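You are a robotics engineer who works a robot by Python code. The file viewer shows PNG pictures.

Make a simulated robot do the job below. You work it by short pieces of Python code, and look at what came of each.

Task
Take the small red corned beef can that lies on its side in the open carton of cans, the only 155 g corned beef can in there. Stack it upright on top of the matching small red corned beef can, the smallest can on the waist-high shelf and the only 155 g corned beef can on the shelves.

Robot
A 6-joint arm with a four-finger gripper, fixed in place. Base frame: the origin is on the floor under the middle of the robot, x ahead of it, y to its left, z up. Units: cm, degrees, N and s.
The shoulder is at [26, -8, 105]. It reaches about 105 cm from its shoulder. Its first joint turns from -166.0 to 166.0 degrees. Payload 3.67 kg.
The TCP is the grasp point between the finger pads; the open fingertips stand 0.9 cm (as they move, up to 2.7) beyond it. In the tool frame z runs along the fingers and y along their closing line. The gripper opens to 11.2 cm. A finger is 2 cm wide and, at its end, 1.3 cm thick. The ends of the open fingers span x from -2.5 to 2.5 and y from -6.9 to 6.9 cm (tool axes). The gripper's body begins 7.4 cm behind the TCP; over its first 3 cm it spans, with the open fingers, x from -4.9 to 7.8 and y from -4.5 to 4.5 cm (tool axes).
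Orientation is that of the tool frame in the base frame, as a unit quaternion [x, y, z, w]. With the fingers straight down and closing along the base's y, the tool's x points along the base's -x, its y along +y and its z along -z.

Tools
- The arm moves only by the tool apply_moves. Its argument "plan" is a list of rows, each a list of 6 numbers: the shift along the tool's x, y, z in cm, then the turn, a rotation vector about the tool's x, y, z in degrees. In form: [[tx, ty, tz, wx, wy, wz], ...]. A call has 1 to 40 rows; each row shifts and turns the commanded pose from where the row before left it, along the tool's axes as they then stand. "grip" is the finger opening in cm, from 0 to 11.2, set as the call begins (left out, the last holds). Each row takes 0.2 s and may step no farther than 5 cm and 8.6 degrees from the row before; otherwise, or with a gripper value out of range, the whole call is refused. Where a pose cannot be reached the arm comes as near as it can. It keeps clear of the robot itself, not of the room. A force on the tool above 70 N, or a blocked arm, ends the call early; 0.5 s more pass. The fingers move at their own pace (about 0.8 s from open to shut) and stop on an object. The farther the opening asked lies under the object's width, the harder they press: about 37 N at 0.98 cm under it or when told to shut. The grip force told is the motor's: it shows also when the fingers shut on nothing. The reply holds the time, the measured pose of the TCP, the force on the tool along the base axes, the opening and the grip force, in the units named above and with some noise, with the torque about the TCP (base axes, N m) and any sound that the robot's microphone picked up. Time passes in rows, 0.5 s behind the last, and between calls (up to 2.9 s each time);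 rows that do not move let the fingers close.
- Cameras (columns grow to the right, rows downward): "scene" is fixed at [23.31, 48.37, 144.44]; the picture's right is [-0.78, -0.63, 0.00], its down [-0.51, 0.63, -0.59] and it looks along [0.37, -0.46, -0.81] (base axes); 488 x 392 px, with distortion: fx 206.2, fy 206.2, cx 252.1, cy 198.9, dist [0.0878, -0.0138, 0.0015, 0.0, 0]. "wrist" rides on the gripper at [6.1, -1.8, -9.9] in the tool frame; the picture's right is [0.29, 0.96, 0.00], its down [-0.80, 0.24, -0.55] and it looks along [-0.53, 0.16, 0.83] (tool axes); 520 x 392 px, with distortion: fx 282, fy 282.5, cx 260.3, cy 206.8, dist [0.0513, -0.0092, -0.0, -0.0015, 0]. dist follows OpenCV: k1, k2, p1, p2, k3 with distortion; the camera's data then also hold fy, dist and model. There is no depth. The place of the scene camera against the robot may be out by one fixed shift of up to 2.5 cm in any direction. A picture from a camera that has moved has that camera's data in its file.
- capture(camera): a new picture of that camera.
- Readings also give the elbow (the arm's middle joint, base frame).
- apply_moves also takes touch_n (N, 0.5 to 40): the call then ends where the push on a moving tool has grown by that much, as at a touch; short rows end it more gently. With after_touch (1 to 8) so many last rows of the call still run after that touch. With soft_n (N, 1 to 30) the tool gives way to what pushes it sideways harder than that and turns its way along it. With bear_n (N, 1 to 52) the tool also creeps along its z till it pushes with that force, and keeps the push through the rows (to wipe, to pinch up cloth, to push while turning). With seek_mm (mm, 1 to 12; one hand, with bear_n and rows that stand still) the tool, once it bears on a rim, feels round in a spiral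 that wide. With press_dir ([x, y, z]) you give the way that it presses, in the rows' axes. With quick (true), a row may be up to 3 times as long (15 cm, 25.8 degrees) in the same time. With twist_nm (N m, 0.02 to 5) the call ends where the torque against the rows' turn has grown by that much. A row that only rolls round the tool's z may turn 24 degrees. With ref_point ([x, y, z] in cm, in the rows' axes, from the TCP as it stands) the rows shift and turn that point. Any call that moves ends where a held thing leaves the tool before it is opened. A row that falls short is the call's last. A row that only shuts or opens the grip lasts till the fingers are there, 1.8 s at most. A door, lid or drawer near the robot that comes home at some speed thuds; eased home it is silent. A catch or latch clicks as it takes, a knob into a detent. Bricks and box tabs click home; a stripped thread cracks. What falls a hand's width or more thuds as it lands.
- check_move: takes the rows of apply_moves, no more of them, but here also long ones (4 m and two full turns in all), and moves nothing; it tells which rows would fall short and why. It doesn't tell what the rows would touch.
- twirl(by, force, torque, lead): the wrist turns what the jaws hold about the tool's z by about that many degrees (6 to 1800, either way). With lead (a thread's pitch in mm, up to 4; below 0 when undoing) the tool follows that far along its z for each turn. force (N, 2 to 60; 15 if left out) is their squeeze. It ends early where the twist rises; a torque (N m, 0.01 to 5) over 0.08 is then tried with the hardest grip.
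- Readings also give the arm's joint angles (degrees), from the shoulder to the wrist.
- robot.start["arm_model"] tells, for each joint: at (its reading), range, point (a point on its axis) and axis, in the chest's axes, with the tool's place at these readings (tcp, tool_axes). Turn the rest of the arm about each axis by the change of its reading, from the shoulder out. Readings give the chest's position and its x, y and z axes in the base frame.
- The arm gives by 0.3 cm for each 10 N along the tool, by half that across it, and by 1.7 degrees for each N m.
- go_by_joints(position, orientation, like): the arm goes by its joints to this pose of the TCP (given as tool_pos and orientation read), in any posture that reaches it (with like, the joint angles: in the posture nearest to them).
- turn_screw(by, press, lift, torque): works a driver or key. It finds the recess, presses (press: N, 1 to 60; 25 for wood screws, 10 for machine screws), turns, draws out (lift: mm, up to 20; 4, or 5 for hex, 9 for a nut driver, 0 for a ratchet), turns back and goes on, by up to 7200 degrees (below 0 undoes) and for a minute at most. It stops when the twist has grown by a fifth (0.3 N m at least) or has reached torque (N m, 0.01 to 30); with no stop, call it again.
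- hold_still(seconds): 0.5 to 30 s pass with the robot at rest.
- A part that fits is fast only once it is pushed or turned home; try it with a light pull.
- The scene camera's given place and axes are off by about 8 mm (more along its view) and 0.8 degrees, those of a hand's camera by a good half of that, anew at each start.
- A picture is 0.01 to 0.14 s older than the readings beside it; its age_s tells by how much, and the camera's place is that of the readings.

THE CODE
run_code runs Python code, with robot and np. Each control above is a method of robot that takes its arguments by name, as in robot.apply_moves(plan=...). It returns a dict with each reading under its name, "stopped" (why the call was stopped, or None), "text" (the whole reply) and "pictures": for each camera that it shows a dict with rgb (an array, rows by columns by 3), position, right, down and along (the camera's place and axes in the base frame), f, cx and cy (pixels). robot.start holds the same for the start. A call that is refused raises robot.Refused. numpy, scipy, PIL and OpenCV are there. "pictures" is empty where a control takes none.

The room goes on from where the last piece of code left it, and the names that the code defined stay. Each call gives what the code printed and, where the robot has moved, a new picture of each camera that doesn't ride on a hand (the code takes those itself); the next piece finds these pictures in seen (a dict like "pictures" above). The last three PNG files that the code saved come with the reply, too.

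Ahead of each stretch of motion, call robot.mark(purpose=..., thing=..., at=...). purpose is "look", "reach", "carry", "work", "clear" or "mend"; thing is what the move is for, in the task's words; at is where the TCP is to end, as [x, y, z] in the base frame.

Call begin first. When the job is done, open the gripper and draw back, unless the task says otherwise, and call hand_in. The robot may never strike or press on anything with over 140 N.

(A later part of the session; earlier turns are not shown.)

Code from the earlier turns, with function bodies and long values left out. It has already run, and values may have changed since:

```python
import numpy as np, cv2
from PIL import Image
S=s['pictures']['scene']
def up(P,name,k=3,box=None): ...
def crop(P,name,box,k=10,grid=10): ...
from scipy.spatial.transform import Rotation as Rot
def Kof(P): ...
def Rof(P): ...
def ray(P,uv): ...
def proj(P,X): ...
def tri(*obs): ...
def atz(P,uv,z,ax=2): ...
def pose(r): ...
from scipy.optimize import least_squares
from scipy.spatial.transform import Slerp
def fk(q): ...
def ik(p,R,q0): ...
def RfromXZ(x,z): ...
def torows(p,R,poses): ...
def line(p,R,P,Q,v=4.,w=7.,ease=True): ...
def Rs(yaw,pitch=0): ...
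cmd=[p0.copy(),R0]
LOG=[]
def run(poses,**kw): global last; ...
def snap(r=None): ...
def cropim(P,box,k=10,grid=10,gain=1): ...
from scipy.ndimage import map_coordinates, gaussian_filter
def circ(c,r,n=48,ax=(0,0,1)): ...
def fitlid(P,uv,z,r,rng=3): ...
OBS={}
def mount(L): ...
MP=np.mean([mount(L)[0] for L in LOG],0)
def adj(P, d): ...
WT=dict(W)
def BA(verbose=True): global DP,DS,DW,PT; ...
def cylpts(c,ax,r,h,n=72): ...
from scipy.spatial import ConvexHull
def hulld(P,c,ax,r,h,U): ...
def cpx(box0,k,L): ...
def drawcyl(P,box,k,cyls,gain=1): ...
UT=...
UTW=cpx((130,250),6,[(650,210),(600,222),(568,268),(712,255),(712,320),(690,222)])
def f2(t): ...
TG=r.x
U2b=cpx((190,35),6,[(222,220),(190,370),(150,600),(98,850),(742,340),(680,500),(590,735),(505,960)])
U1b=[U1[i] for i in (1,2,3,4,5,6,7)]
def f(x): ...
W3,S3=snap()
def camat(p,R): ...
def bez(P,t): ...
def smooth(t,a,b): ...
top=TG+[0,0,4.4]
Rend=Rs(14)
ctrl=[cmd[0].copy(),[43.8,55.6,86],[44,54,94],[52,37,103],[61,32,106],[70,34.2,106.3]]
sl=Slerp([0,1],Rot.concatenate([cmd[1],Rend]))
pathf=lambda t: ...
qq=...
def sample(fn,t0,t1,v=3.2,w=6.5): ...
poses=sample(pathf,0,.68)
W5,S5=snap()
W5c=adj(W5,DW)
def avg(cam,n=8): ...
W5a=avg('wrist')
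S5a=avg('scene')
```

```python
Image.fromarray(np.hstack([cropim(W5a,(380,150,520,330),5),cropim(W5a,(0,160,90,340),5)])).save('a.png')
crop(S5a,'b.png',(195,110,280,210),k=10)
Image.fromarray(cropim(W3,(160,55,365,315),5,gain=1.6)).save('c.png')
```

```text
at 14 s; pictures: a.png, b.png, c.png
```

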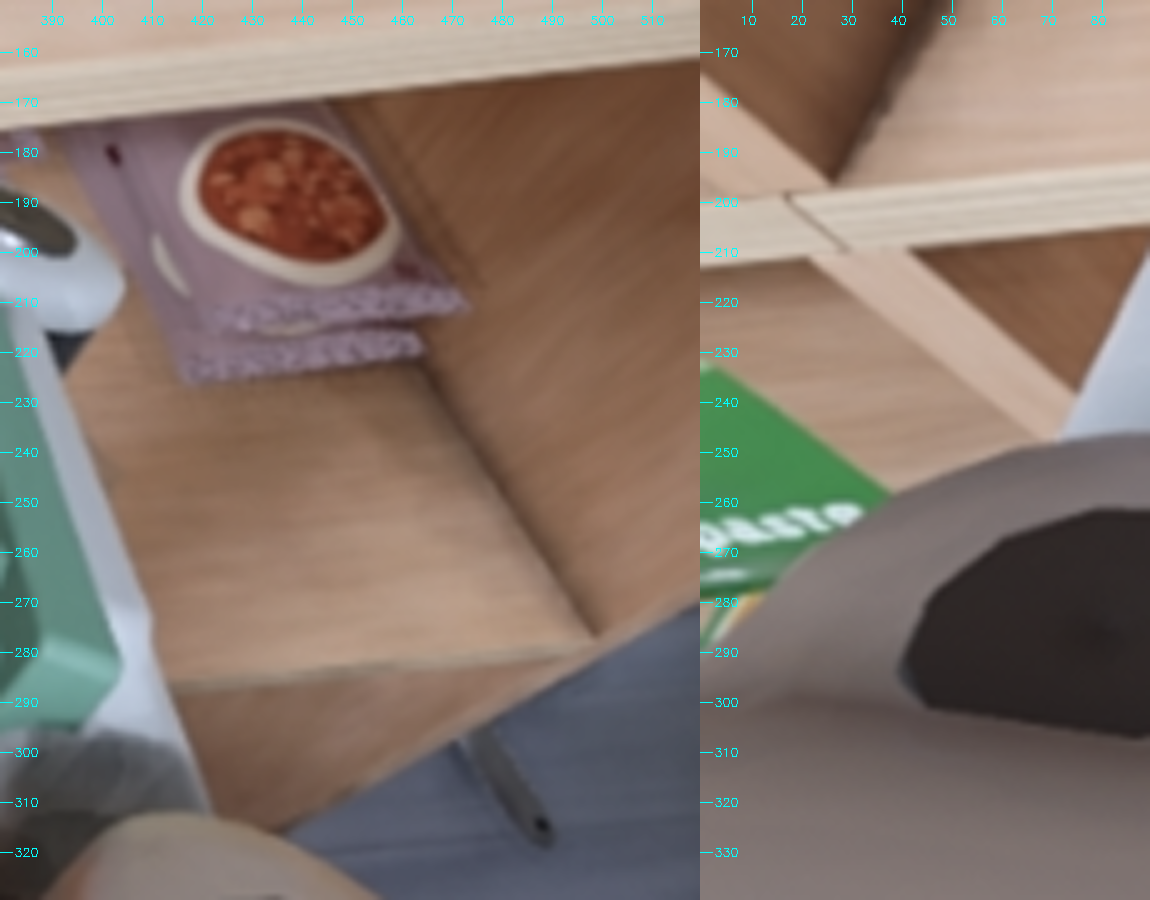

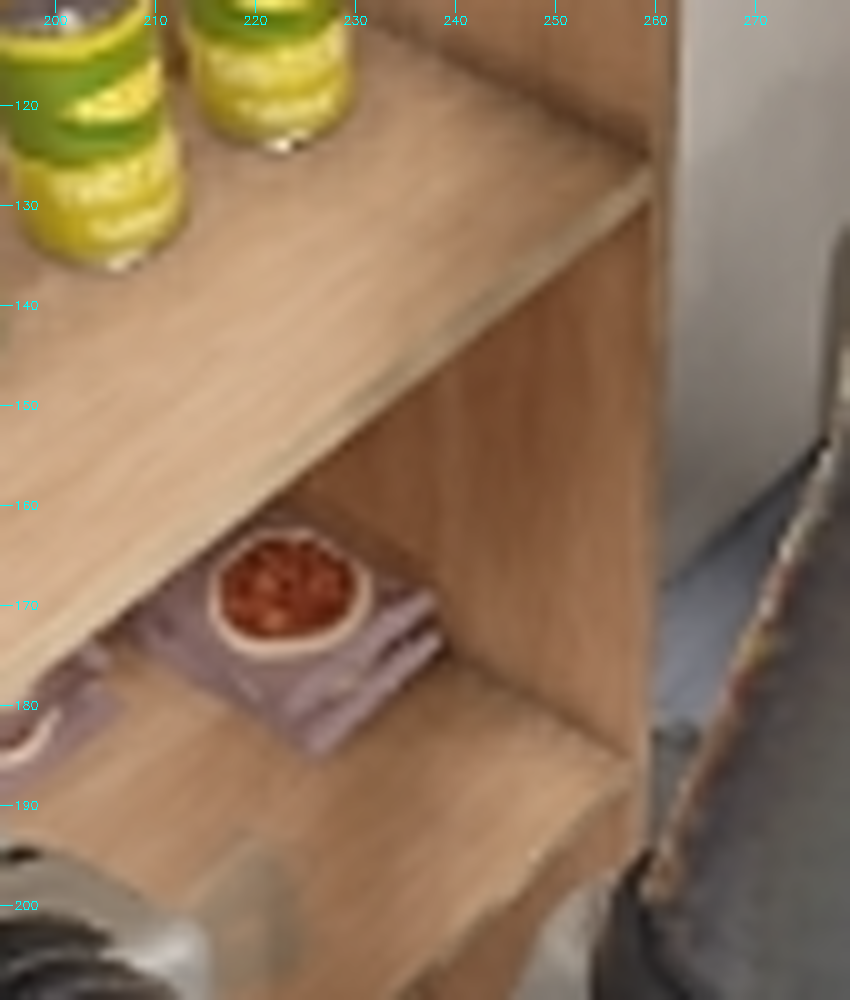

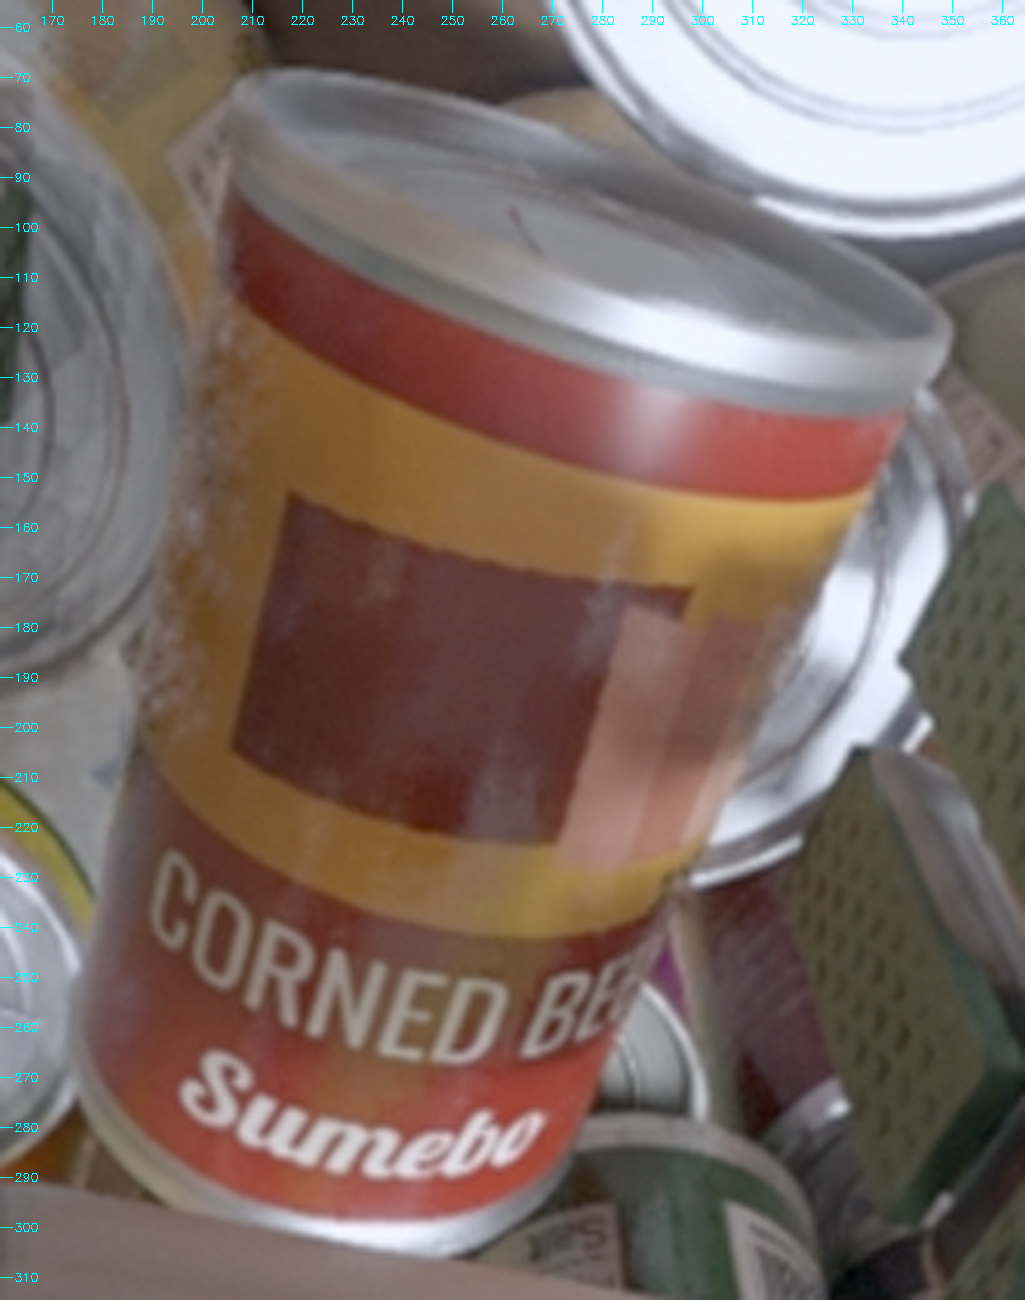

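```python
OBS['ty']=[(5,(265,41.75)),('S',(136.6,163.8))]
OBS['sy']=[(5,(347.9,52.6)),('S',(160.9,151.8))]
OBS['pe']=[(5,(438,43.8)),('S',(184.3,137.8))]
OBS['div']=[('S',(92.5,257.5)),(0,(345.7,269.8)),(5,(41.7,209.3))]
OBS['pp']=[(5,(416.5,226.5)),('S',(226.3,185.5))]
OBS['pb']=[(5,(438,188.5)),('S',(223.3,168.3))]
OBS['pc']=[(5,(499,277)),('S',(257.3,185.7))]
c5=lambda L:cpx((160,55),5,L)
OBS['l1']=OBS['l1'][:2]+[(3,c5([(290,490)])[0])];OBS['l2']=OBS['l2'][:2]+[(3,c5([(230,750)])[0])]
OBS['l3']=[(2,cpx((190,35),6,[(473,676)])[0]),(3,c5([(556,842)])[0])]
BA(True)
Sc=adj(S,DS);WC=[adj(adj(L['W'],DW),DP[i]) for i,L in enumerate(LOG)];WC[5]['rgb']=W5a['rgb'];Sc5=dict(Sc);Sc5['rgb']=S5a['rgb']
WTc=adj(WT,DW);WTc['rgb']=W5a['rgb']
def cdist(P,c,ax,s,r,U):
    ax=np.array(ax,float)/np.linalg.norm(ax);X=circ(np.array(c)+s*ax,r,120,ax);V=proj(P,X);H=ConvexHull(V).equations
    return (np.array(U)@H[:,:2].T+H[:,2]).max(1)
E5=[c5([(240,190),(300,238),(400,290),(500,333),(600,370),(700,398),(800,415),(880,415)]),c5([(222,283),(300,348),(400,400),(500,442),(600,473),(700,493),(800,501),(860,493)]),c5([(180,795),(250,857),(350,903),(450,929),(550,936),(630,923)]),c5([(100,1075),(150,1140),(230,1188),(330,1217),(430,1221),(510,1200)])]
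U5r=c5([(232,115),(280,74),(400,82),(600,135),(800,220),(900,280),(947,330),(70,1030),(100,1130),(160,1195),(520,1220),(560,1175)])
U5b=c5([(218,250),(200,380),(890,450),(860,505),(590,1105),(612,1050),(80,960)])
def fh(x,rb=2.62):
    c=x[:3];ax=[1,x[3],x[4]];s=x[5:9]
    return np.concatenate([cdist(WTc,c,ax,s[i],rb,E5[i]) for i in range(4)]+[hulld(WTc,c,ax,x[9],x[10],U5r),hulld(WTc,c,ax,rb,x[10],U5b)])
r=least_squares(fh,[0,0,.6,0,0,3.9,3.2,-1,-3.9,2.72,8.8],loss='soft_l1');HX=r.x;print(HX.round(3),r.fun.round(1))
```

```text
A [50.45 55.84 55.09] [[-0.0, -0.2], [0.1, 0.0], [0.2, 0.2], [-0.1, -0.0]]
B [50.27 63.83 55.5 ] [[0.1, 0.1], [-0.0, -0.1], [0.2, 0.1]]
C [50.02 47.95 56.64] [[0.1, -0.1], [-0.4, 0.2]]
D [41.9  47.84 55.61] [[0.0, -0.0], [-0.1, 0.1]]
green [38.54 65.38 64.11] [[-0.1, -0.2], [-0.2, 0.2], [0.4, 0.0]]
red [42.01 71.68 64.53] [[0.1, 0.1], [0.1, -0.1]]
g2 [33.07 73.64 64.27] [[-0.1, -0.1], [-0.1, 0.1]]
b1 [33.07 65.02 64.21] [[-0.3, -0.2], [-0.1, 0.2]]
or [30.57 59.41 65.47] [[-0.0, 0.1], [0.2, 0.1]]
w1 [30.05 49.93 64.19] [[0.1, 0.2], [0.0, -0.1], [0.1, 0.3]]
w2 [23.91 52.72 64.08] [[-0.3, -0.1], [0.0, 0.2]]
w3 [20.89 48.1  64.46] [[0.6, -0.2], [-0.1, -0.2], [-0.3, -0.4]]
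r1 [71.49 27.45 53.91] [[0.0, 0.0], [-0.0, 0.0]]
r2 [69.17 43.19 54.01] [[0.2, 0.2], [-0.0, 0.2]]
r3 [92.16 29.7  57.42] [[-0.0, -0.0], [0.0, -0.0]]
r4 [91.41 45.46 57.  ] [[-0.1, -0.1], [0.0, -0.1]]
r5 [72.23 73.77 53.58] [[-0.0, -0.0], [0.0, -0.0]]
soup [79.75 74.9  54.21] [[0.0, 0.0], [-0.0, 0.0]]
crate [37.86 25.03 86.61] [[0.1, 0.1], [-0.0, 0.1]]
cc [55.55 43.43 72.99] [[-0.1, -0.1], [0.0, -0.1]]
flap [56.22 29.65 62.16] [[-0.1, -0.1], [0.0, -0.1]]
div [66.91 58.41 89.9 ] [[-0.3, -0.3], [-0.1, 0.4], [0.0, 0.4]]
l1 [45.45 53.53 60.08] [[-0.3, -0.0], [0.4, -0.0], [0.1, 0.0]]
l2 [45.45 55.61 60.14] [[0.1, -0.0], [-0.1, 0.0], [-0.0, -0.0]]
ty [76.   35.37 99.76] [[-0.0, 0.0], [0.0, -0.0]]
sy [78.76 26.21 96.7 ] [[-0.1, -0.0], [0.3, -0.1]]
pe [78.32 16.82 96.88] [[-0.0, -0.0], [0.1, 0.0]]
pp [80.81 -0.58 53.18] [[0.0, -0.0], [0.0, 0.1]]
pb [86.47 -5.18 59.79] [[-0.0, 0.0], [-0.0, -0.1]]
pc [ 67.02 -11.43  53.49] [[-0.0, 0.1], [-0.0, -0.3]]
l3 [42.96 55.53 60.42] [[0.0, -0.0], [-0.0, 0.0]]
pads [[0.0, 0.1], [0.3, -0.1], [0.4, 0.4], [-0.0, -0.3], [0.3, -0.1], [-0.1, 0.5], [-0.1, 0.3], [-0.1, -0.3]]
pads [[-0.1, -0.3], [-0.0, 0.3], [-0.1, 0.4], [-0.4, -0.6], [0.6, -0.1], [-0.1, 0.1], [0.2, -0.2], [-0.5, -0.3]]
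padS [[-0.0, -0.2], [-0.0, -0.1], [-0.3, -0.0], [-0.4, -0.1], [0.1, -0.1], [-0.6, 0.1], [0.8, 1.0]]
dw [ 0.59  0.34 -0.38 -0.16 -0.3  -0.01] ds [0.29 2.04 0.45 0.22 0.07 0.15] e [-0.06  0.24 -0.04  0.01 -0.01] S pos [ 22.22  49.26 142.87]
[-0.269 -0.035  0.417  0.004  0.038  3.808  3.201 -0.526 -3.862  2.657  8.685] [ 0.2 -0.2 -0.5 -0.3  0.2  0.4  0.2  0.1  0.6  0.1 -0.2  0.1  0.  -0.3 -0.3  0.4 -0.2  0.4 -0.1 -0.2 -0.1  0.4  0.1  0.5 -0.2 -0.6 -0.1  0.7  0.7
 -1.1  0.7  1.5  0.2 -1.1 -0.4 -0.1 -0.3  0.1  0.2  0.1 -0.4 -1.5  0.3 -0.5  0.3 -0.3  1. ]
at 14 s; pictures: none, as the robot has not moved
```

```python
def edges(P,c,ax,s,r,rng=1.5,cosmin=.35,kind=None,n=90):
    ax=np.array(ax,float)/np.linalg.norm(ax);cc=np.array(c)+s*ax;X=circ(cc,r,n,ax)
    v=P['position']-X;v-=np.outer(v@ax,ax);v/=np.linalg.norm(v,axis=1)[:,None];ok=((X-cc)/r*v).sum(1)>cosmin
    U=proj(P,X);T=np.roll(U,-1,0)-np.roll(U,1,0);N=np.c_[T[:,1],-T[:,0]];N/=np.linalg.norm(N,axis=1)[:,None]
    N*=np.sign(((proj(P,X+.05*ax)-U)*N).sum(1))[:,None]   # N points to the can's top
    im=P['rgb'].astype(float);R_,G_,B_=im[...,0],im[...,1],im[...,2]
    g={'grey_red':G_,'red_yel':-G_,'yel_red':G_,'red_grey':-G_}[kind]
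    ss=np.arange(-rng,rng+.01,.05);Q=U[:,None]+ss[None,:,None]*N[:,None]
    f=lambda Q:map_coordinates(g,[Q[...,1],Q[...,0]],order=3,mode='nearest')
    G=f(Q+.7*N[:,None])-f(Q-.7*N[:,None]);j=G.argmax(1);ok&=(j>0)&(j<len(ss)-1)&(G.max(1)>8)
    return Q[np.arange(n),j][ok]
KD=['grey_red','red_yel','yel_red','red_grey']
p3,R3=LOG[3]['pose']
cw=p3+R3.apply(HX[:3]);aw=R3.apply([1,HX[3],HX[4]]);print(cw,aw)
x=np.r_[cw,aw[0]/-aw[1],aw[2]/-aw[1],HX[5:9],2.62]
for it in range(3):
    EE={(v,i):edges(WC[v],x[:3],[x[3],-1,x[4]],x[5+i],x[9],rng=2,kind=KD[i]) for v in (1,2,3) for i in range(4)}
    def f(x):
        ax=[x[3],-1,x[4]]
        return np.concatenate([cdist(WC[v],x[:3],ax,x[5+i],x[9],E) for (v,i),E in EE.items() if len(E)]+[hulld(WC[2],x[:3],ax,x[9],8.7,U2b),hulld(WC[1],x[:3],ax,x[9],8.7,U1b),[100*(x[5]+x[8])]])
    r=least_squares(f,x,loss='soft_l1',f_scale=.3);x=r.x;print(x.round(3),r.fun.std().round(2))
SS=x[5:9].copy();RB=x[9]
print('pre-grasp in tool',R3.inv().apply(x[:3]-p3).round(3),R3.inv().apply([x[3],-1,x[4]]).round(3))
h=HX[:5].copy()
for it in range(3):
    EE=[edges(WTc,h[:3],[1,h[3],h[4]],SS[i],RB,rng=2,kind=KD[i]) for i in range(4)]
    r=least_squares(lambda h:np.concatenate([cdist(WTc,h[:3],[1,h[3],h[4]],SS[i],RB,EE[i]) for i in range(4)]+[hulld(WTc,h[:3],[1,h[3],h[4]],RB,8.7,U5b)]),h,loss='soft_l1',f_scale=.3);h=r.x;print('held',h.round(3),r.fun.std().round(2))
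r=least_squares(lambda y:hulld(WTc,h[:3]+y[2]*np.array([1,h[3],h[4]]),[1,h[3],h[4]],y[0],y[1],U5r),[2.7,8.7,0]);print('rim',r.x)
HELD=h.copy()
c8=lambda L:cpx((210,0),8,L)
TR=c8([(90,165),(130,112),(200,76),(300,60),(400,62),(480,90),(535,150)]);TB=c8([(105,270),(135,520),(531,260),(526,450),(524,600)])
TE=[c8([(130,265),(200,293),(300,305),(400,295),(480,260)]),c8([(130,318),(200,345),(300,358),(400,348)])]
r=least_squares(lambda t:np.r_[hulld(WC[5],t,[0,0,1],2.68,8.7,TR),hulld(WC[5],t,[0,0,1],RB,8.7,TB),cdist(WC[5],t,[0,0,1],SS[0],RB,TE[0]),cdist(WC[5],t,[0,0,1],SS[1],RB,TE[1])],TG);print('W5 only',r.x.round(2),r.fun.round(1));t=r.x
r=least_squares(lambda t:np.r_[hulld(WC[5],t,[0,0,1],2.68,8.7,TR),hulld(WC[5],t,[0,0,1],RB,8.7,TB),cdist(WC[5],t,[0,0,1],SS[0],RB,TE[0]),cdist(WC[5],t,[0,0,1],SS[1],RB,TE[1]),hulld(Sc,t,[0,0,1],2.66,8.7,UT),hulld(WC[0],t,[0,0,1],2.66,8.7,UTW)],TG);print('all',r.x.round(2),r.fun.round(1));t=r.x
for it in range(3):
    EE={(0,i):edges(WC[5],t,[0,0,1],SS[i],RB,kind=KD[i]) for i in range(2)};EE.update({(1,i):edges(Sc5,t,[0,0,1],SS[i],RB,rng=1,kind=KD[i],cosmin=.6) for i in range(4)})
    r=least_squares(lambda t:np.concatenate([cdist((WC[5],Sc5)[v],t,[0,0,1],SS[i],RB,E) for (v,i),E in EE.items() if len(E)]+[hulld(WC[5],t,[0,0,1],RB,8.7,TB),hulld(WC[5],t,[0,0,1],2.68,8.7,TR),hulld(Sc,t,[0,0,1],2.66,8.7,UT)]),t,loss='soft_l1',f_scale=.3);t=r.x;print('edges',t.round(2),r.fun.std().round(2))
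TG2=t.copy()
p5,R5=LOG[5]['pose'];hc=(p5+R5.apply(h[:3]),R5.apply([1,h[3],h[4]]),2.68,8.7)
Image.fromarray(drawcyl(Sc5,(105,145,195,215),14,[(t,[0,0,1],2.68,8.7),hc])).save('a.png')
Image.fromarray(drawcyl(WC[5],(160,0,365,315),4,[(t,[0,0,1],2.68,8.7),hc])).save('b.png')
```

```text
[43.7742838  55.84694292 58.10551125] [-0.00388087 -1.00067539 -0.00787874]
[43.787 55.897 58.032  0.002  0.008  3.901  3.3   -0.473 -3.901  2.636] 0.3
[43.788 55.896 58.032  0.003  0.009  3.901  3.301 -0.472 -3.901  2.638] 0.3
[43.788 55.896 58.032  0.003  0.009  3.901  3.301 -0.472 -3.901  2.638] 0.3
pre-grasp in tool [-0.321 -0.048  0.489] [ 1.    -0.003  0.021]
held [-0.385 -0.008  0.545  0.003  0.028] 0.32
held [-0.378 -0.01   0.539  0.003  0.029] 0.24
held [-0.378 -0.01   0.54   0.003  0.029] 0.24
rim [2.68518605 8.82295906 0.00743259]
W5 only [79.17 36.61 96.1 ] [-0.4 -0.2  0.4  0.3  0.5 -0.2  0.  -0.2  0.2  0.1 -0.2 -0.3  0.1  0.   0.2  0.5 -0.   0.3 -0.3 -0.2  0.1]
all [79.13 36.59 96.11] [-0.2 -0.1  0.5  0.3  0.4 -0.3 -0.2 -0.   0.3 -0.1 -0.4 -0.5  0.1  0.   0.2  0.4 -0.2  0.4 -0.3 -0.2 -0.  -0.7 -0.4 -0.4 -0.7  0.1 -0.2 -0.3  0.
 -0.1 -0.8  0.6  0.4  1.3 -0.6 -0.3  0.4]
edges [78.9  36.61 96.2 ] 0.32
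edges [78.87 36.61 96.22] 0.32
edges [78.87 36.6  96.22] 0.32
at 14 s; pictures: a.png, b.png
```

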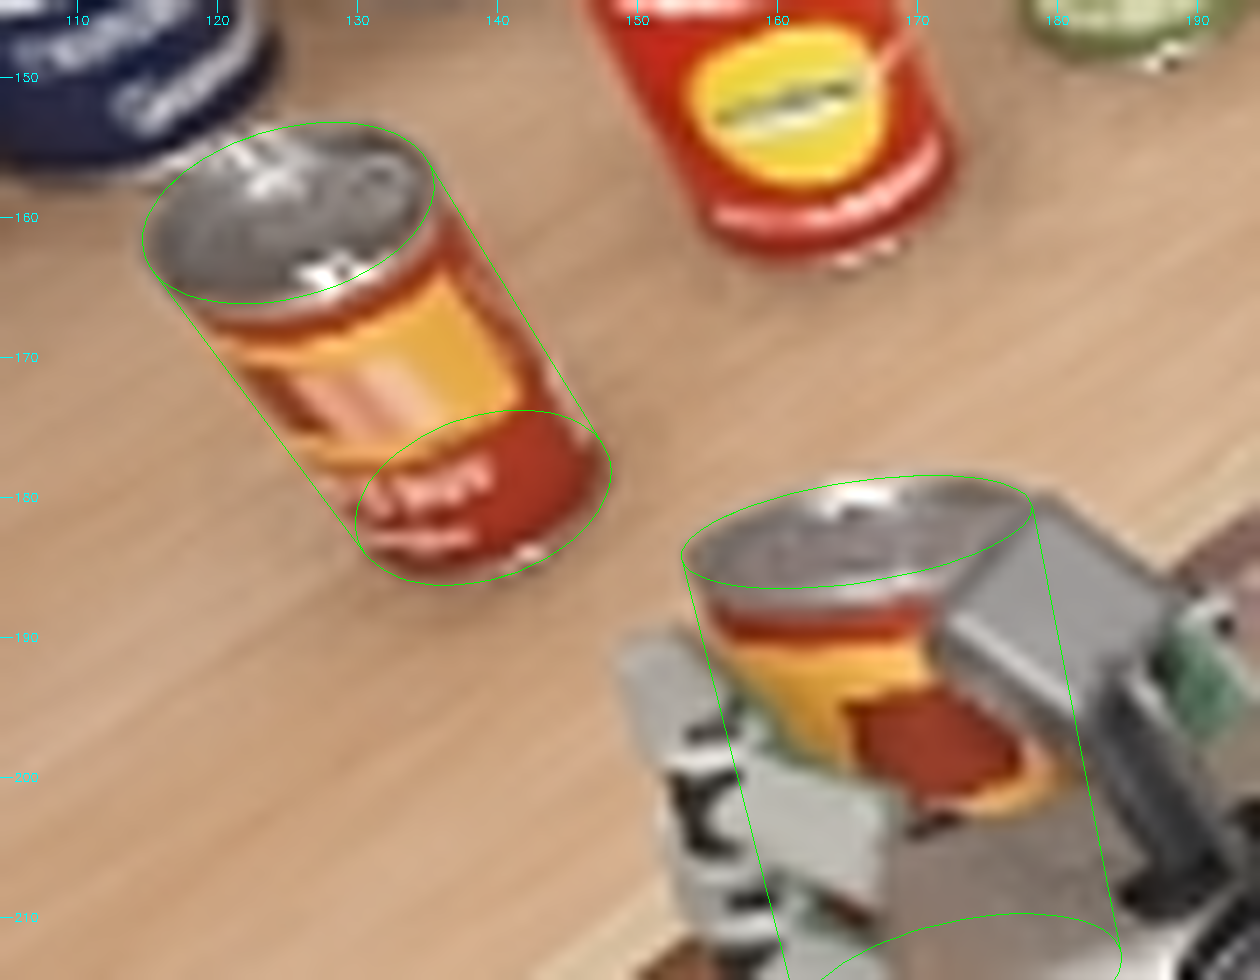

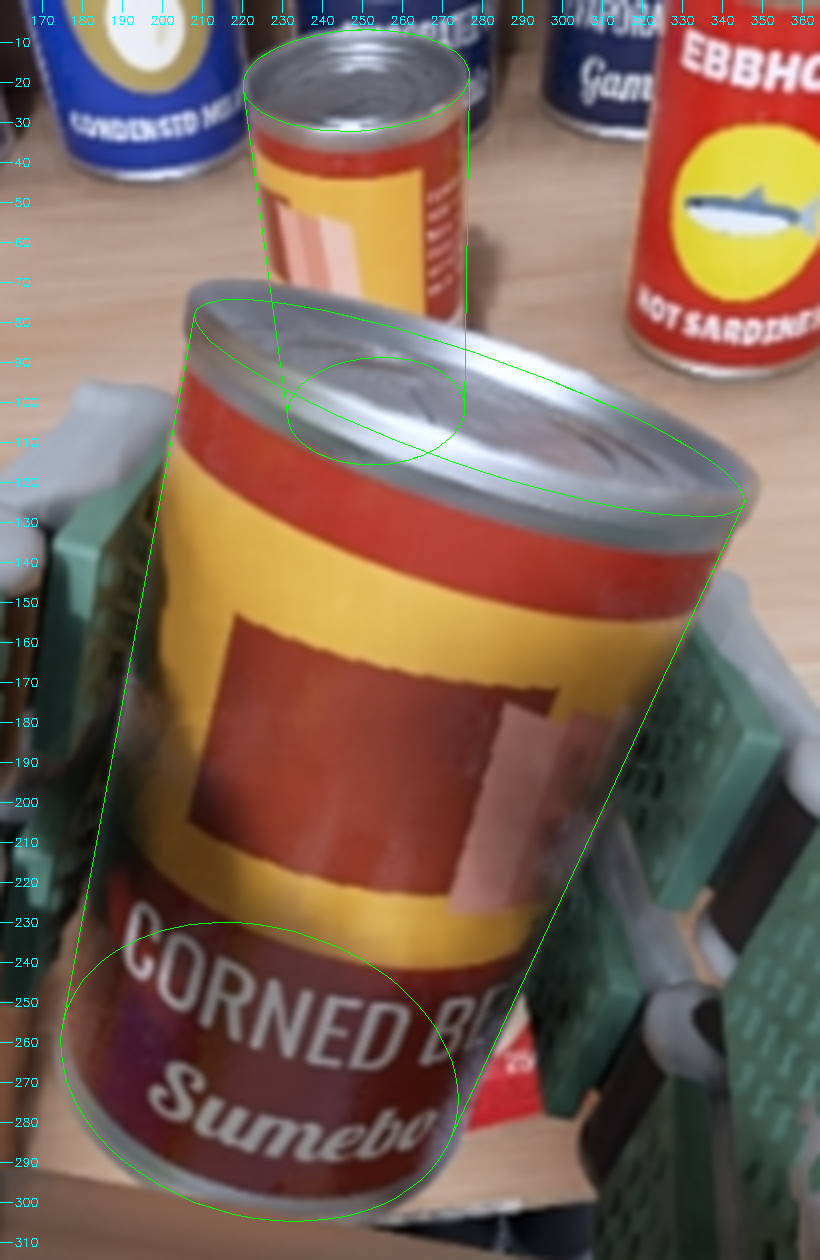

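```python
HC=np.array([-.37,-.01,.53]);HA=np.array([1,.002,.027]);HA/=np.linalg.norm(HA)
def Rplace(yaw):
    R=Rs(yaw);a=R.apply(HA);v=np.cross(a,[0,0,1]);return Rot.from_rotvec(v)*R
RP=Rplace(15);TGT=np.array([79.0,36.6,96.17])
Pfin=TGT+[0,0,8.8]-RP.apply(HC);print(Pfin,RP.apply(HA))
hover=Pfin+[0,0,1.0]-[0,0,.1]
c2=[cmd[0].copy(),[60,35,105.5],[68,33.5,107.6],[77,36.1,108.2],hover]
sl2=Slerp([0,1],Rot.concatenate([cmd[1],RP]))
def pf2(t):
    s=np.clip(t/.7,0,1);return bez(c2,t),sl2(1-(1-s)**1.7)
poses=sample(pf2,0,1,v=2.4,w=6)
qq=np.array(last['joint angles'])
for P,Q in poses:
    qq,e=ik(P,Q,qq);print(P.round(1),qq.round(0),'can bottom',(P+Q.apply(HC-4.4*HA)).round(1))
chk=robot.check_move(plan=torows(cmd[0],cmd[1],poses))['text'];print(chk)
if 'every row' in chk:
    robot.mark(purpose='carry',thing='small red corned beef can',at=[float(a) for a in hover.round(1)])
    run(poses+[poses[-1]])
    W6,S6=snap();S6a=avg('scene');Sc6=adj(S6a,DS);p6,R6=pose(last)
    Image.fromarray(drawcyl(Sc6,(90,115,190,205),12,[(TGT,[0,0,1],2.68,8.8),(p6+R6.apply(HC),R6.apply(HA),2.68,8.8)])).save('a.png')
    crop(S6a,'b.png',(90,115,190,205),k=12);up(W6,'w.png')
```

```text
[ 78.48100107  36.45133284 105.32558148] [0.00000325 0.00000062 1.        ]
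[ 56.5  37.9 102.7] [-81.  28.   0. 129. -87.  71.  -7.] can bottom [55.6 39.4 98.2]
[ 57.4  37.3 103.2] [-79.  27.   0. 131. -92.  72.  -7.] can bottom [56.5 38.7 98.7]
[ 58.8  36.6 104. ] [-76.  27.   0. 134. -99.  73.  -7.] can bottom [58.2 37.7 99.4]
[ 60.7  35.9 104.8] [ -72.   26.    0.  136. -108.   75.   -7.] can bottom [ 60.3  36.8 100.1]
[ 62.8  35.4 105.6] [ -68.   26.    0.  137. -117.   76.   -7.] can bottom [ 62.7  36.1 100.8]
[ 65.   35.1 106.2] [ -63.   27.    0.  137. -125.   77.   -8.] can bottom [ 65.1  35.6 101.4]
[ 67.3  35.  106.7] [ -58.   27.    0.  137. -132.   78.   -9.] can bottom [ 67.5  35.3 101.9]
[ 69.5  35.  107. ] [ -55.   28.    0.  135. -138.   78.  -10.] can bottom [ 69.9  35.3 102.2]
[ 71.8  35.2 107.2] [ -51.   29.    0.  133. -142.   77.  -10.] can bottom [ 72.3  35.4 102.5]
[ 74.1  35.5 107.3] [ -49.   30.    0.  130. -145.   76.  -11.] can bottom [ 74.6  35.7 102.6]
[ 76.4  35.9 107.1] [ -47.   32.    0.  127. -147.   74.  -11.] can bottom [ 76.9  36.1 102.4]
[ 77.9  36.3 106.7] [ -46.   33.    0.  125. -148.   73.  -11.] can bottom [ 78.4  36.4 101.9]
[ 78.5  36.5 106.2] [ -45.   34.    0.  124. -148.   73.  -11.] can bottom [ 79.   36.6 101.5]
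every row is in reach
t: 17.1
tool_pos: [78.46, 36.35, 106.4]
orientation: [0.692, 0.091, 0.71, -0.093]
force: [-0.5, -0.5, -2.0]
ft_torque: [0.0, 0.01, -0.04]
gripper_width: 5.16
gripper_force: 22.3
joint angles: [-45.5, 33.7, 0.0, 124.6, -148.0, 73.0, -11.3]
elbow: [44.68, 11.1, 137.93]
joints allow a turn about the tool's z of: [180.0, -160.0]
chest position: [26.15, 0.03, 104.97]
chest axes: [[1.0, -0.0001, -0.0015], [0.0001, 1.0, -0.0008], [0.0015, 0.0008, 1.0]]
scene [0. 0. 0.] [0. 0. 0.]
at 17 s; pictures: scene, a.png, b.png, w.png
```

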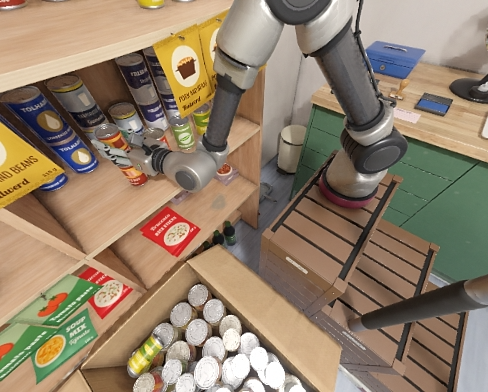

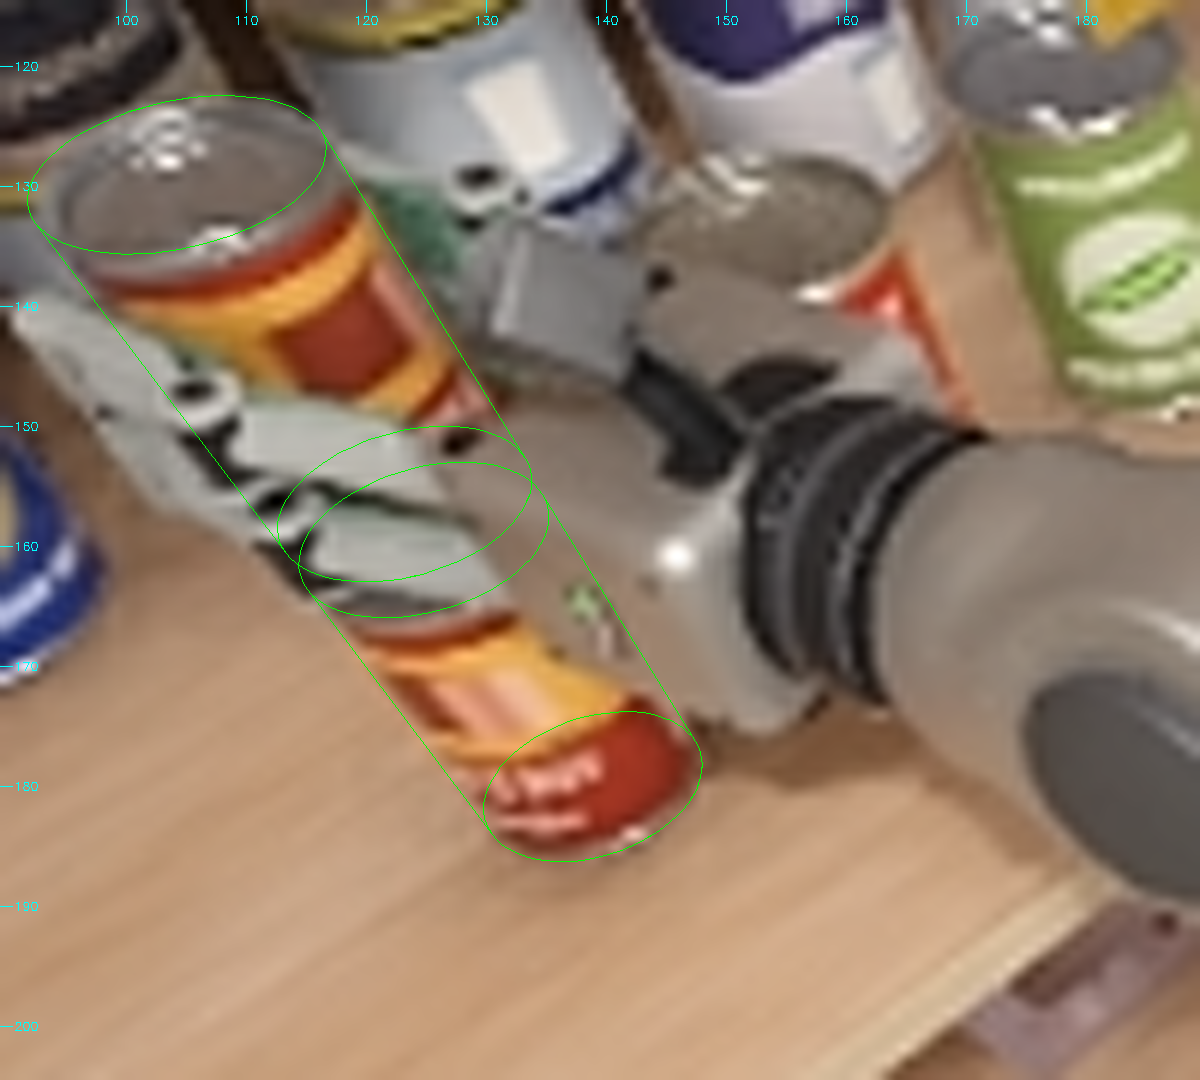

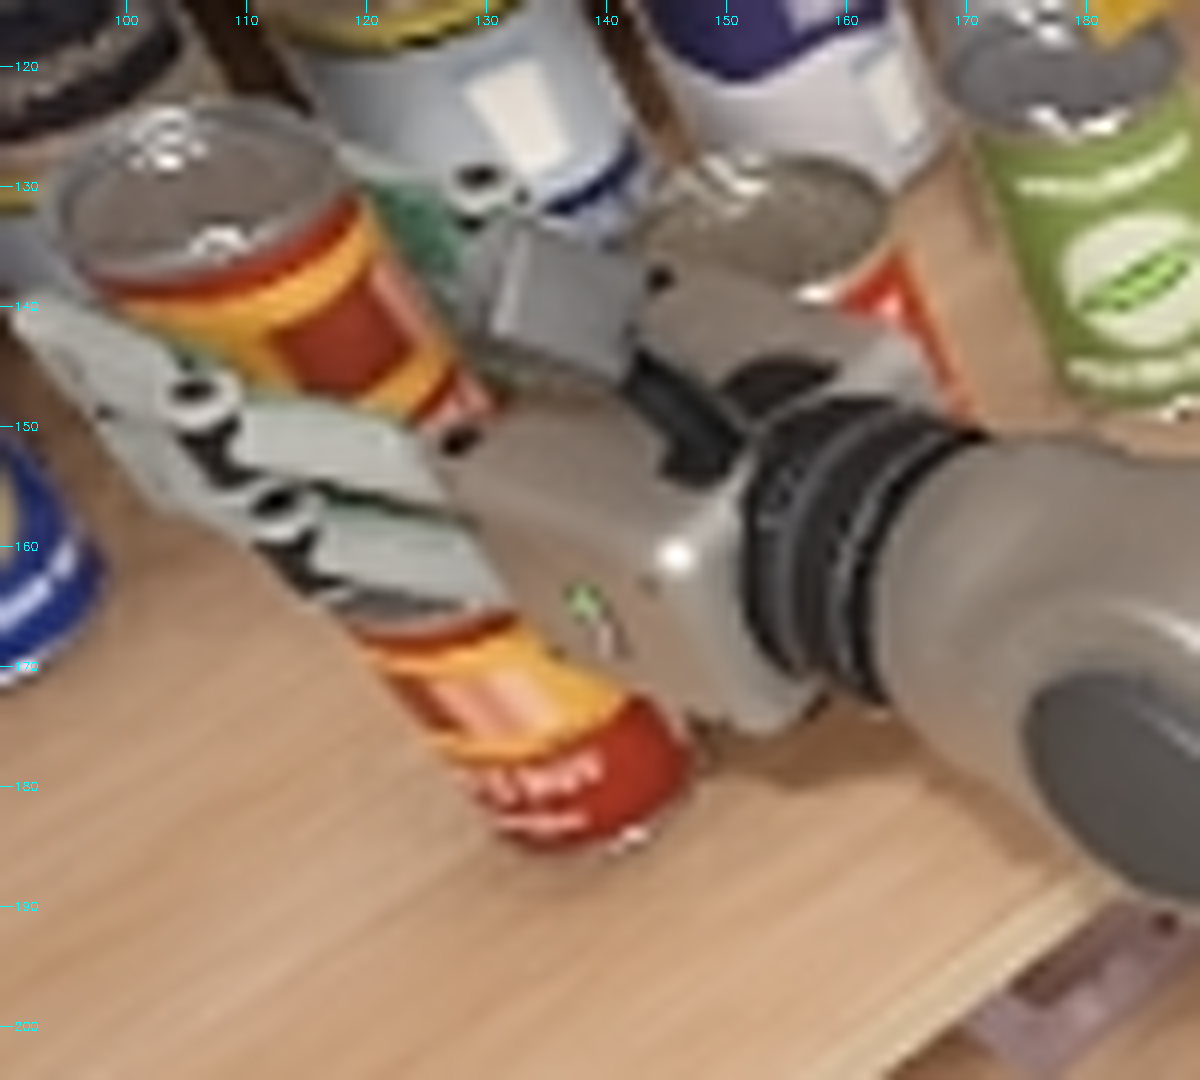

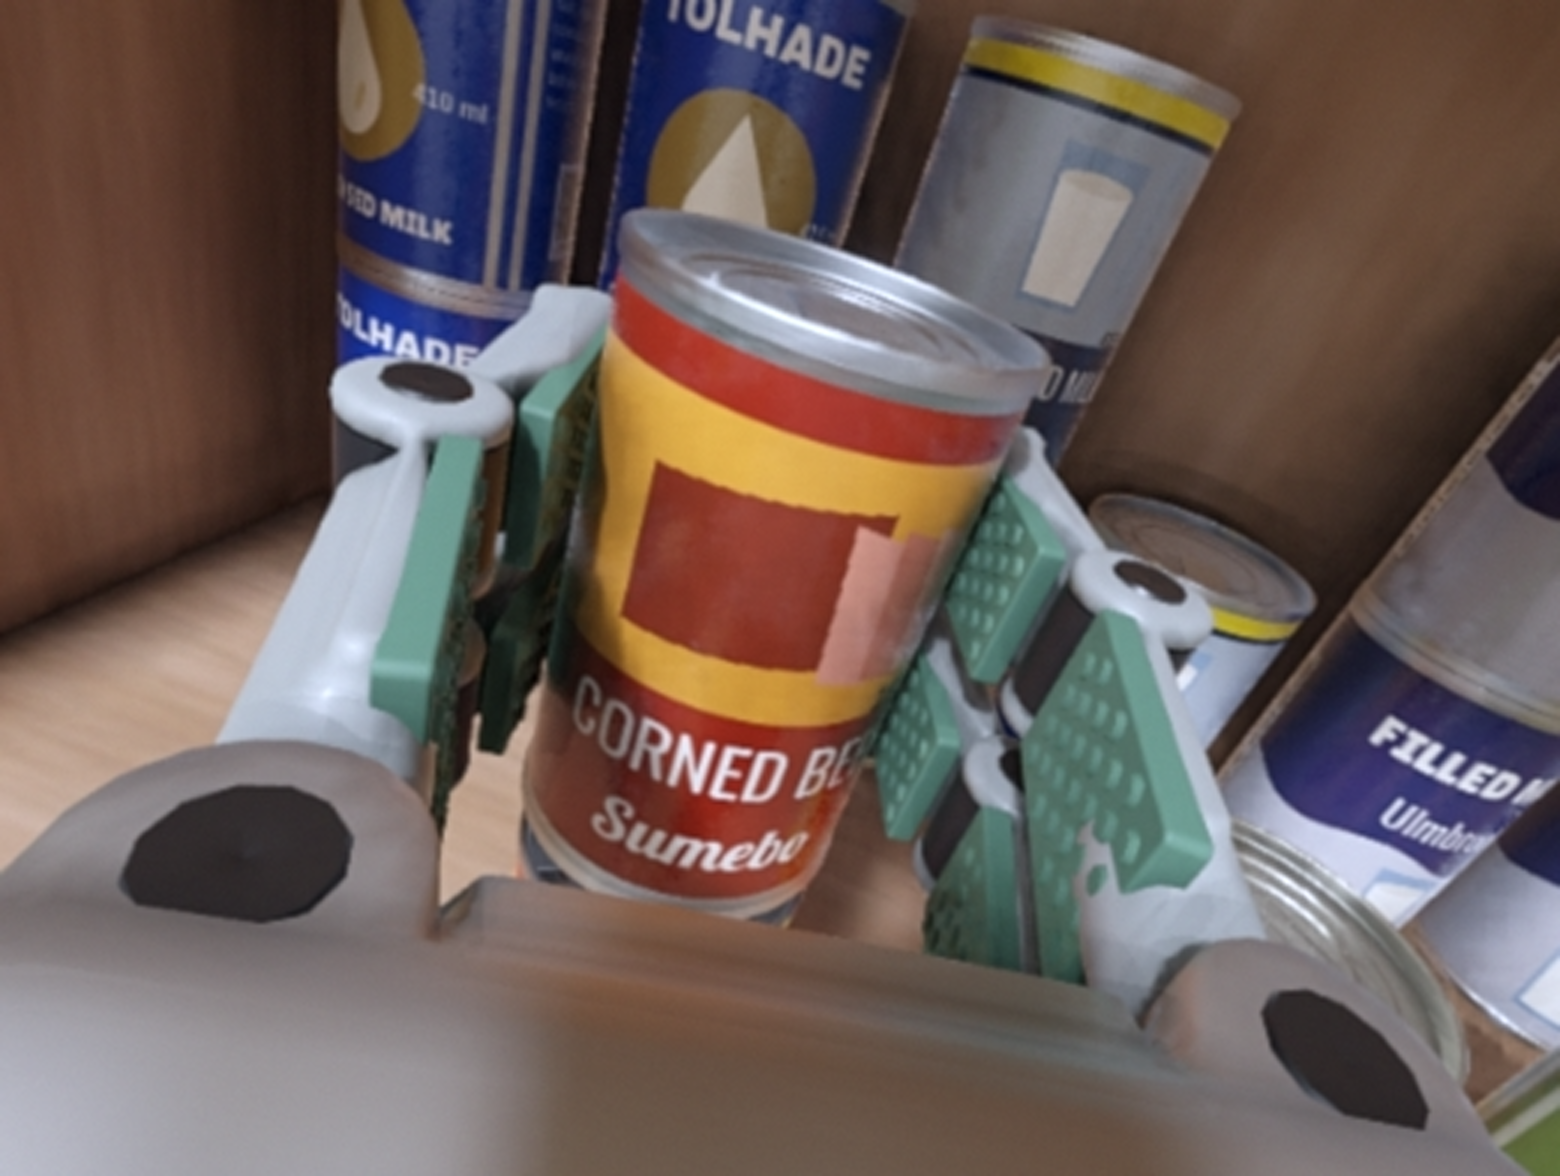

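```python
W6a=avg('wrist');W6c=adj(W6a,DW)
print('pose from camera',W6a['position']-R6.apply(MP),p6)
hw=p6+R6.apply(HC);ha=R6.apply(HA);print('held predicted',hw.round(2),ha.round(4))
def fitS(P,c,ax,which,extra=None,cm=.5):
    c=np.array(c,float);z=c[2];xy=c[:2].copy()
    for it in range(4):
        EE={i:edges(P,[*xy,z],ax,SS[i],RB,rng=1.5,kind=KD[i],cosmin=cm) for i in which}
        r=least_squares(lambda v:np.concatenate([cdist(P,[*v,z],ax,SS[i],RB,E) for i,E in EE.items() if len(E)]+([extra([*v,z])] if extra else [])),xy,loss='cauchy',f_scale=.3);xy=r.x
    return xy.round(2),r.fun.std().round(2),[len(E) for E in EE.values()]
print('held in scene',fitS(Sc6,hw+[-.2,-.1,0],ha,[0,1],cm=.3))
print('target in scene',fitS(Sc5,TGT,[0,0,1],[0,1],cm=.3),fitS(Sc5,TGT,[0,0,1],[0,1,2],cm=.5))
im=drawcyl(W6c,(155,245,295,325),10,[(TGT,[0,0,1],2.685,8.8)],gain=1.3)
Image.fromarray(np.vstack([cropim(W6c,(155,245,295,325),10,gain=1.3),im])).save('a.png')
```

```text
wrist [0. 0. 0.] [0. 0. 0.]
pose from camera [ 78.40428201  36.34599911 106.36782966] [ 78.46  36.35 106.4 ]
held predicted [ 78.98  36.5  106.04] [ 0.0017 -0.0011  1.    ]
held in scene (array([78.74, 36.49]), np.float64(0.36), [34, 32])
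target in scene (array([78.84, 36.61]), np.float64(0.38), [32, 33]) (array([78.89, 36.58]), np.float64(0.41), [29, 27, 29])
at 17 s; pictures: a.png
```

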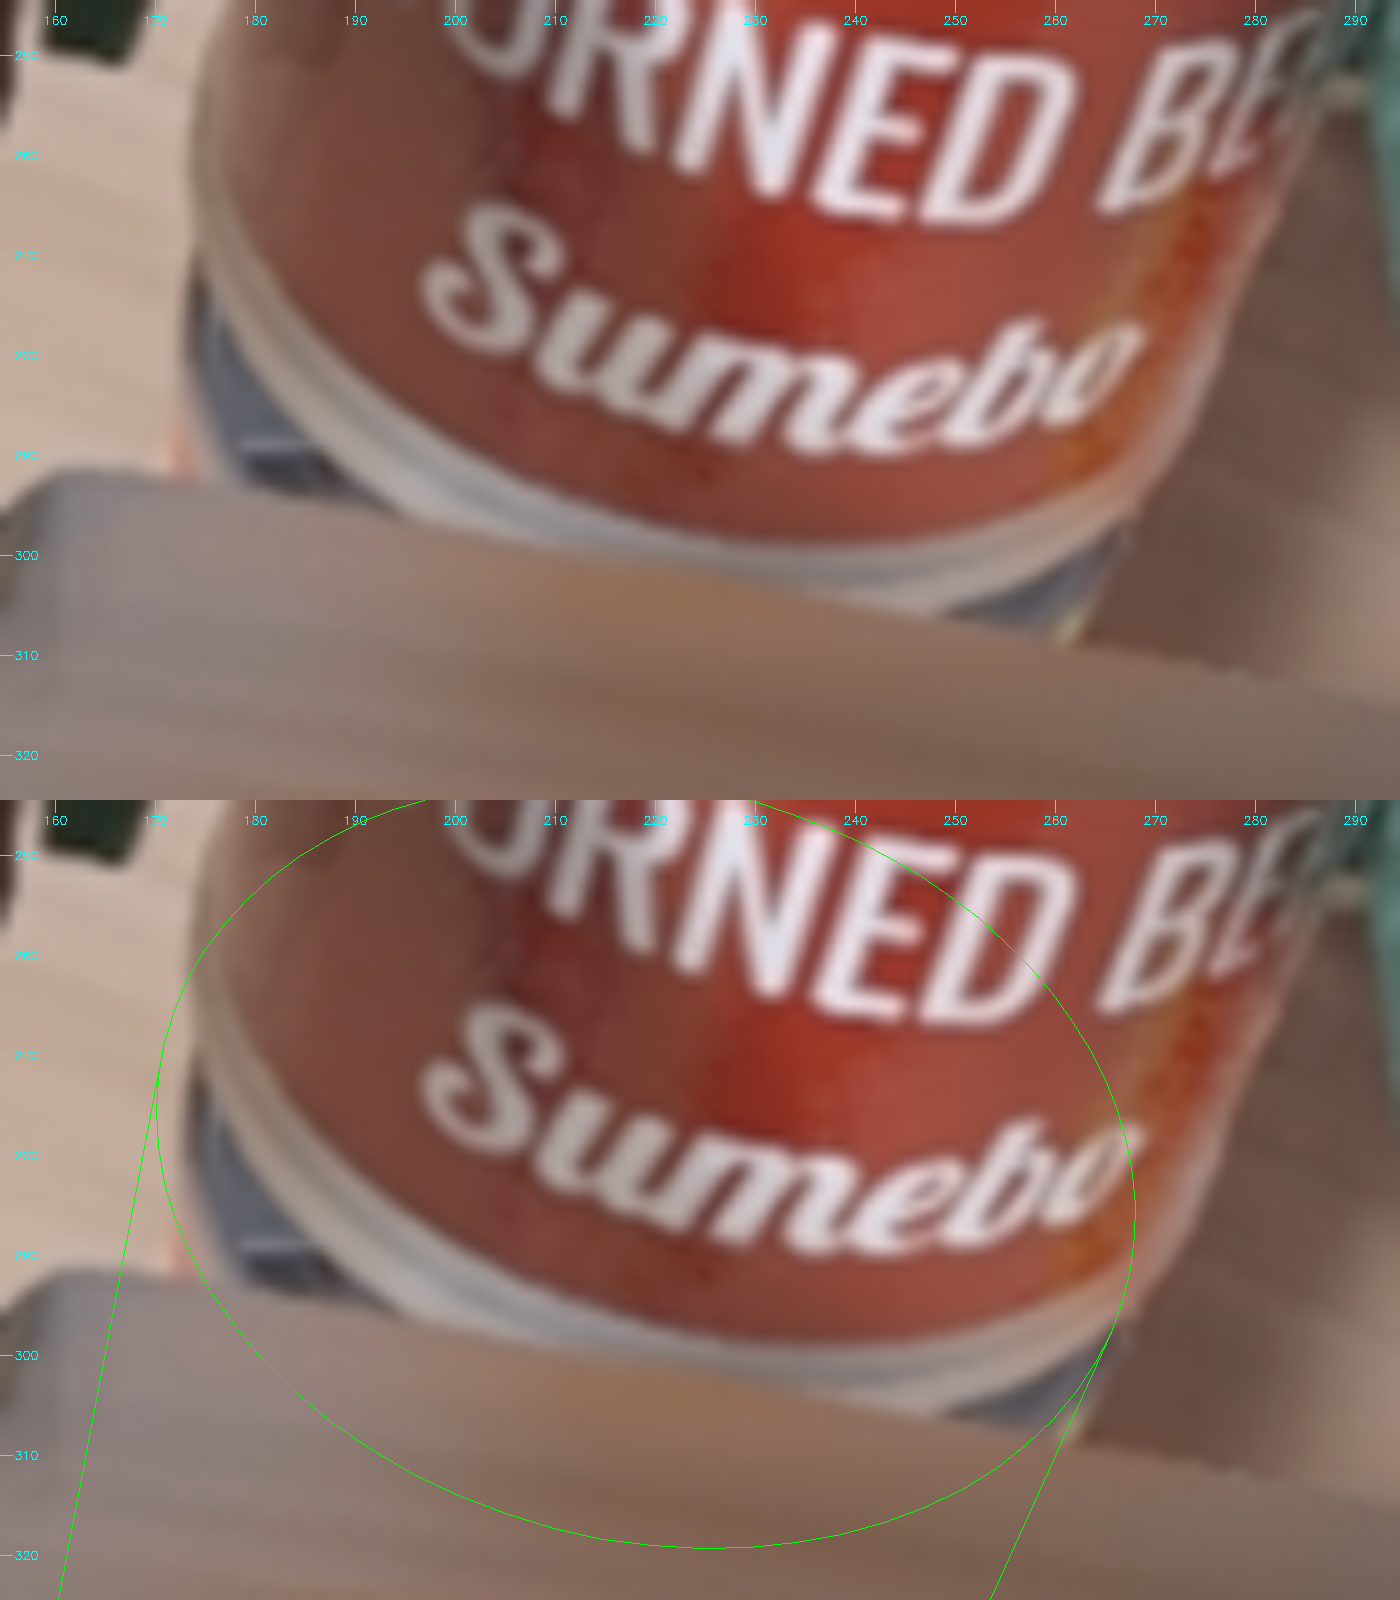

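```python
b=cmd[0]+[.08,.03,0]
poses=[(b-[0,0,d],cmd[1]) for d in (.25,.5,.7,.85,.97,1.08,1.19,1.3,1.41,1.52,1.63)]
robot.mark(purpose='carry',thing='small red corned beef can',at=[78.55,36.45,105.3])
r=run(poses,touch_n=3)
W7,S7=snap();W7a=avg('wrist');S7a=avg('scene')
Image.fromarray(cropim(W7a,(155,245,295,325),10,gain=1.3)).save('a.png');crop(S7a,'b.png',(90,115,190,205),k=10);up(W7a,'w.png',2)
```

```text
STOPPED stopped in row 11: the force on the tool changed by as much as was asked; the commanded pose now lies on the row's line, as far along as the tool got
t: 19.9
tool_pos: [78.47, 36.4, 105.07]
orientation: [0.692, 0.092, 0.71, -0.094]
force: [0.0, 0.0, 0.0]
ft_torque: [0.01, -0.02, -0.05]
gripper_width: 5.16
gripper_force: 21.9
joint angles: [-45.3, 35.4, 0.0, 124.3, -148.3, 74.2, -10.5]
elbow: [45.74, 11.76, 137.25]
joints allow a turn about the tool's z of: [180.0, -160.0]
chest position: [26.14, 0.03, 104.97]
chest axes: [[1.0, 0.0, -0.0015], [0.0, 1.0, -0.0007], [0.0015, 0.0007, 1.0]]
stopped in row 11: the force on the tool changed by as much as was asked; the commanded pose now lies on the row's line, as far along as the tool got
wrist [0. 0. 0.] [0. 0. 0.]
scene [0. 0. 0.] [0. 0. 0.]
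at 20 s; pictures: scene, a.png, b.png, w.png
```

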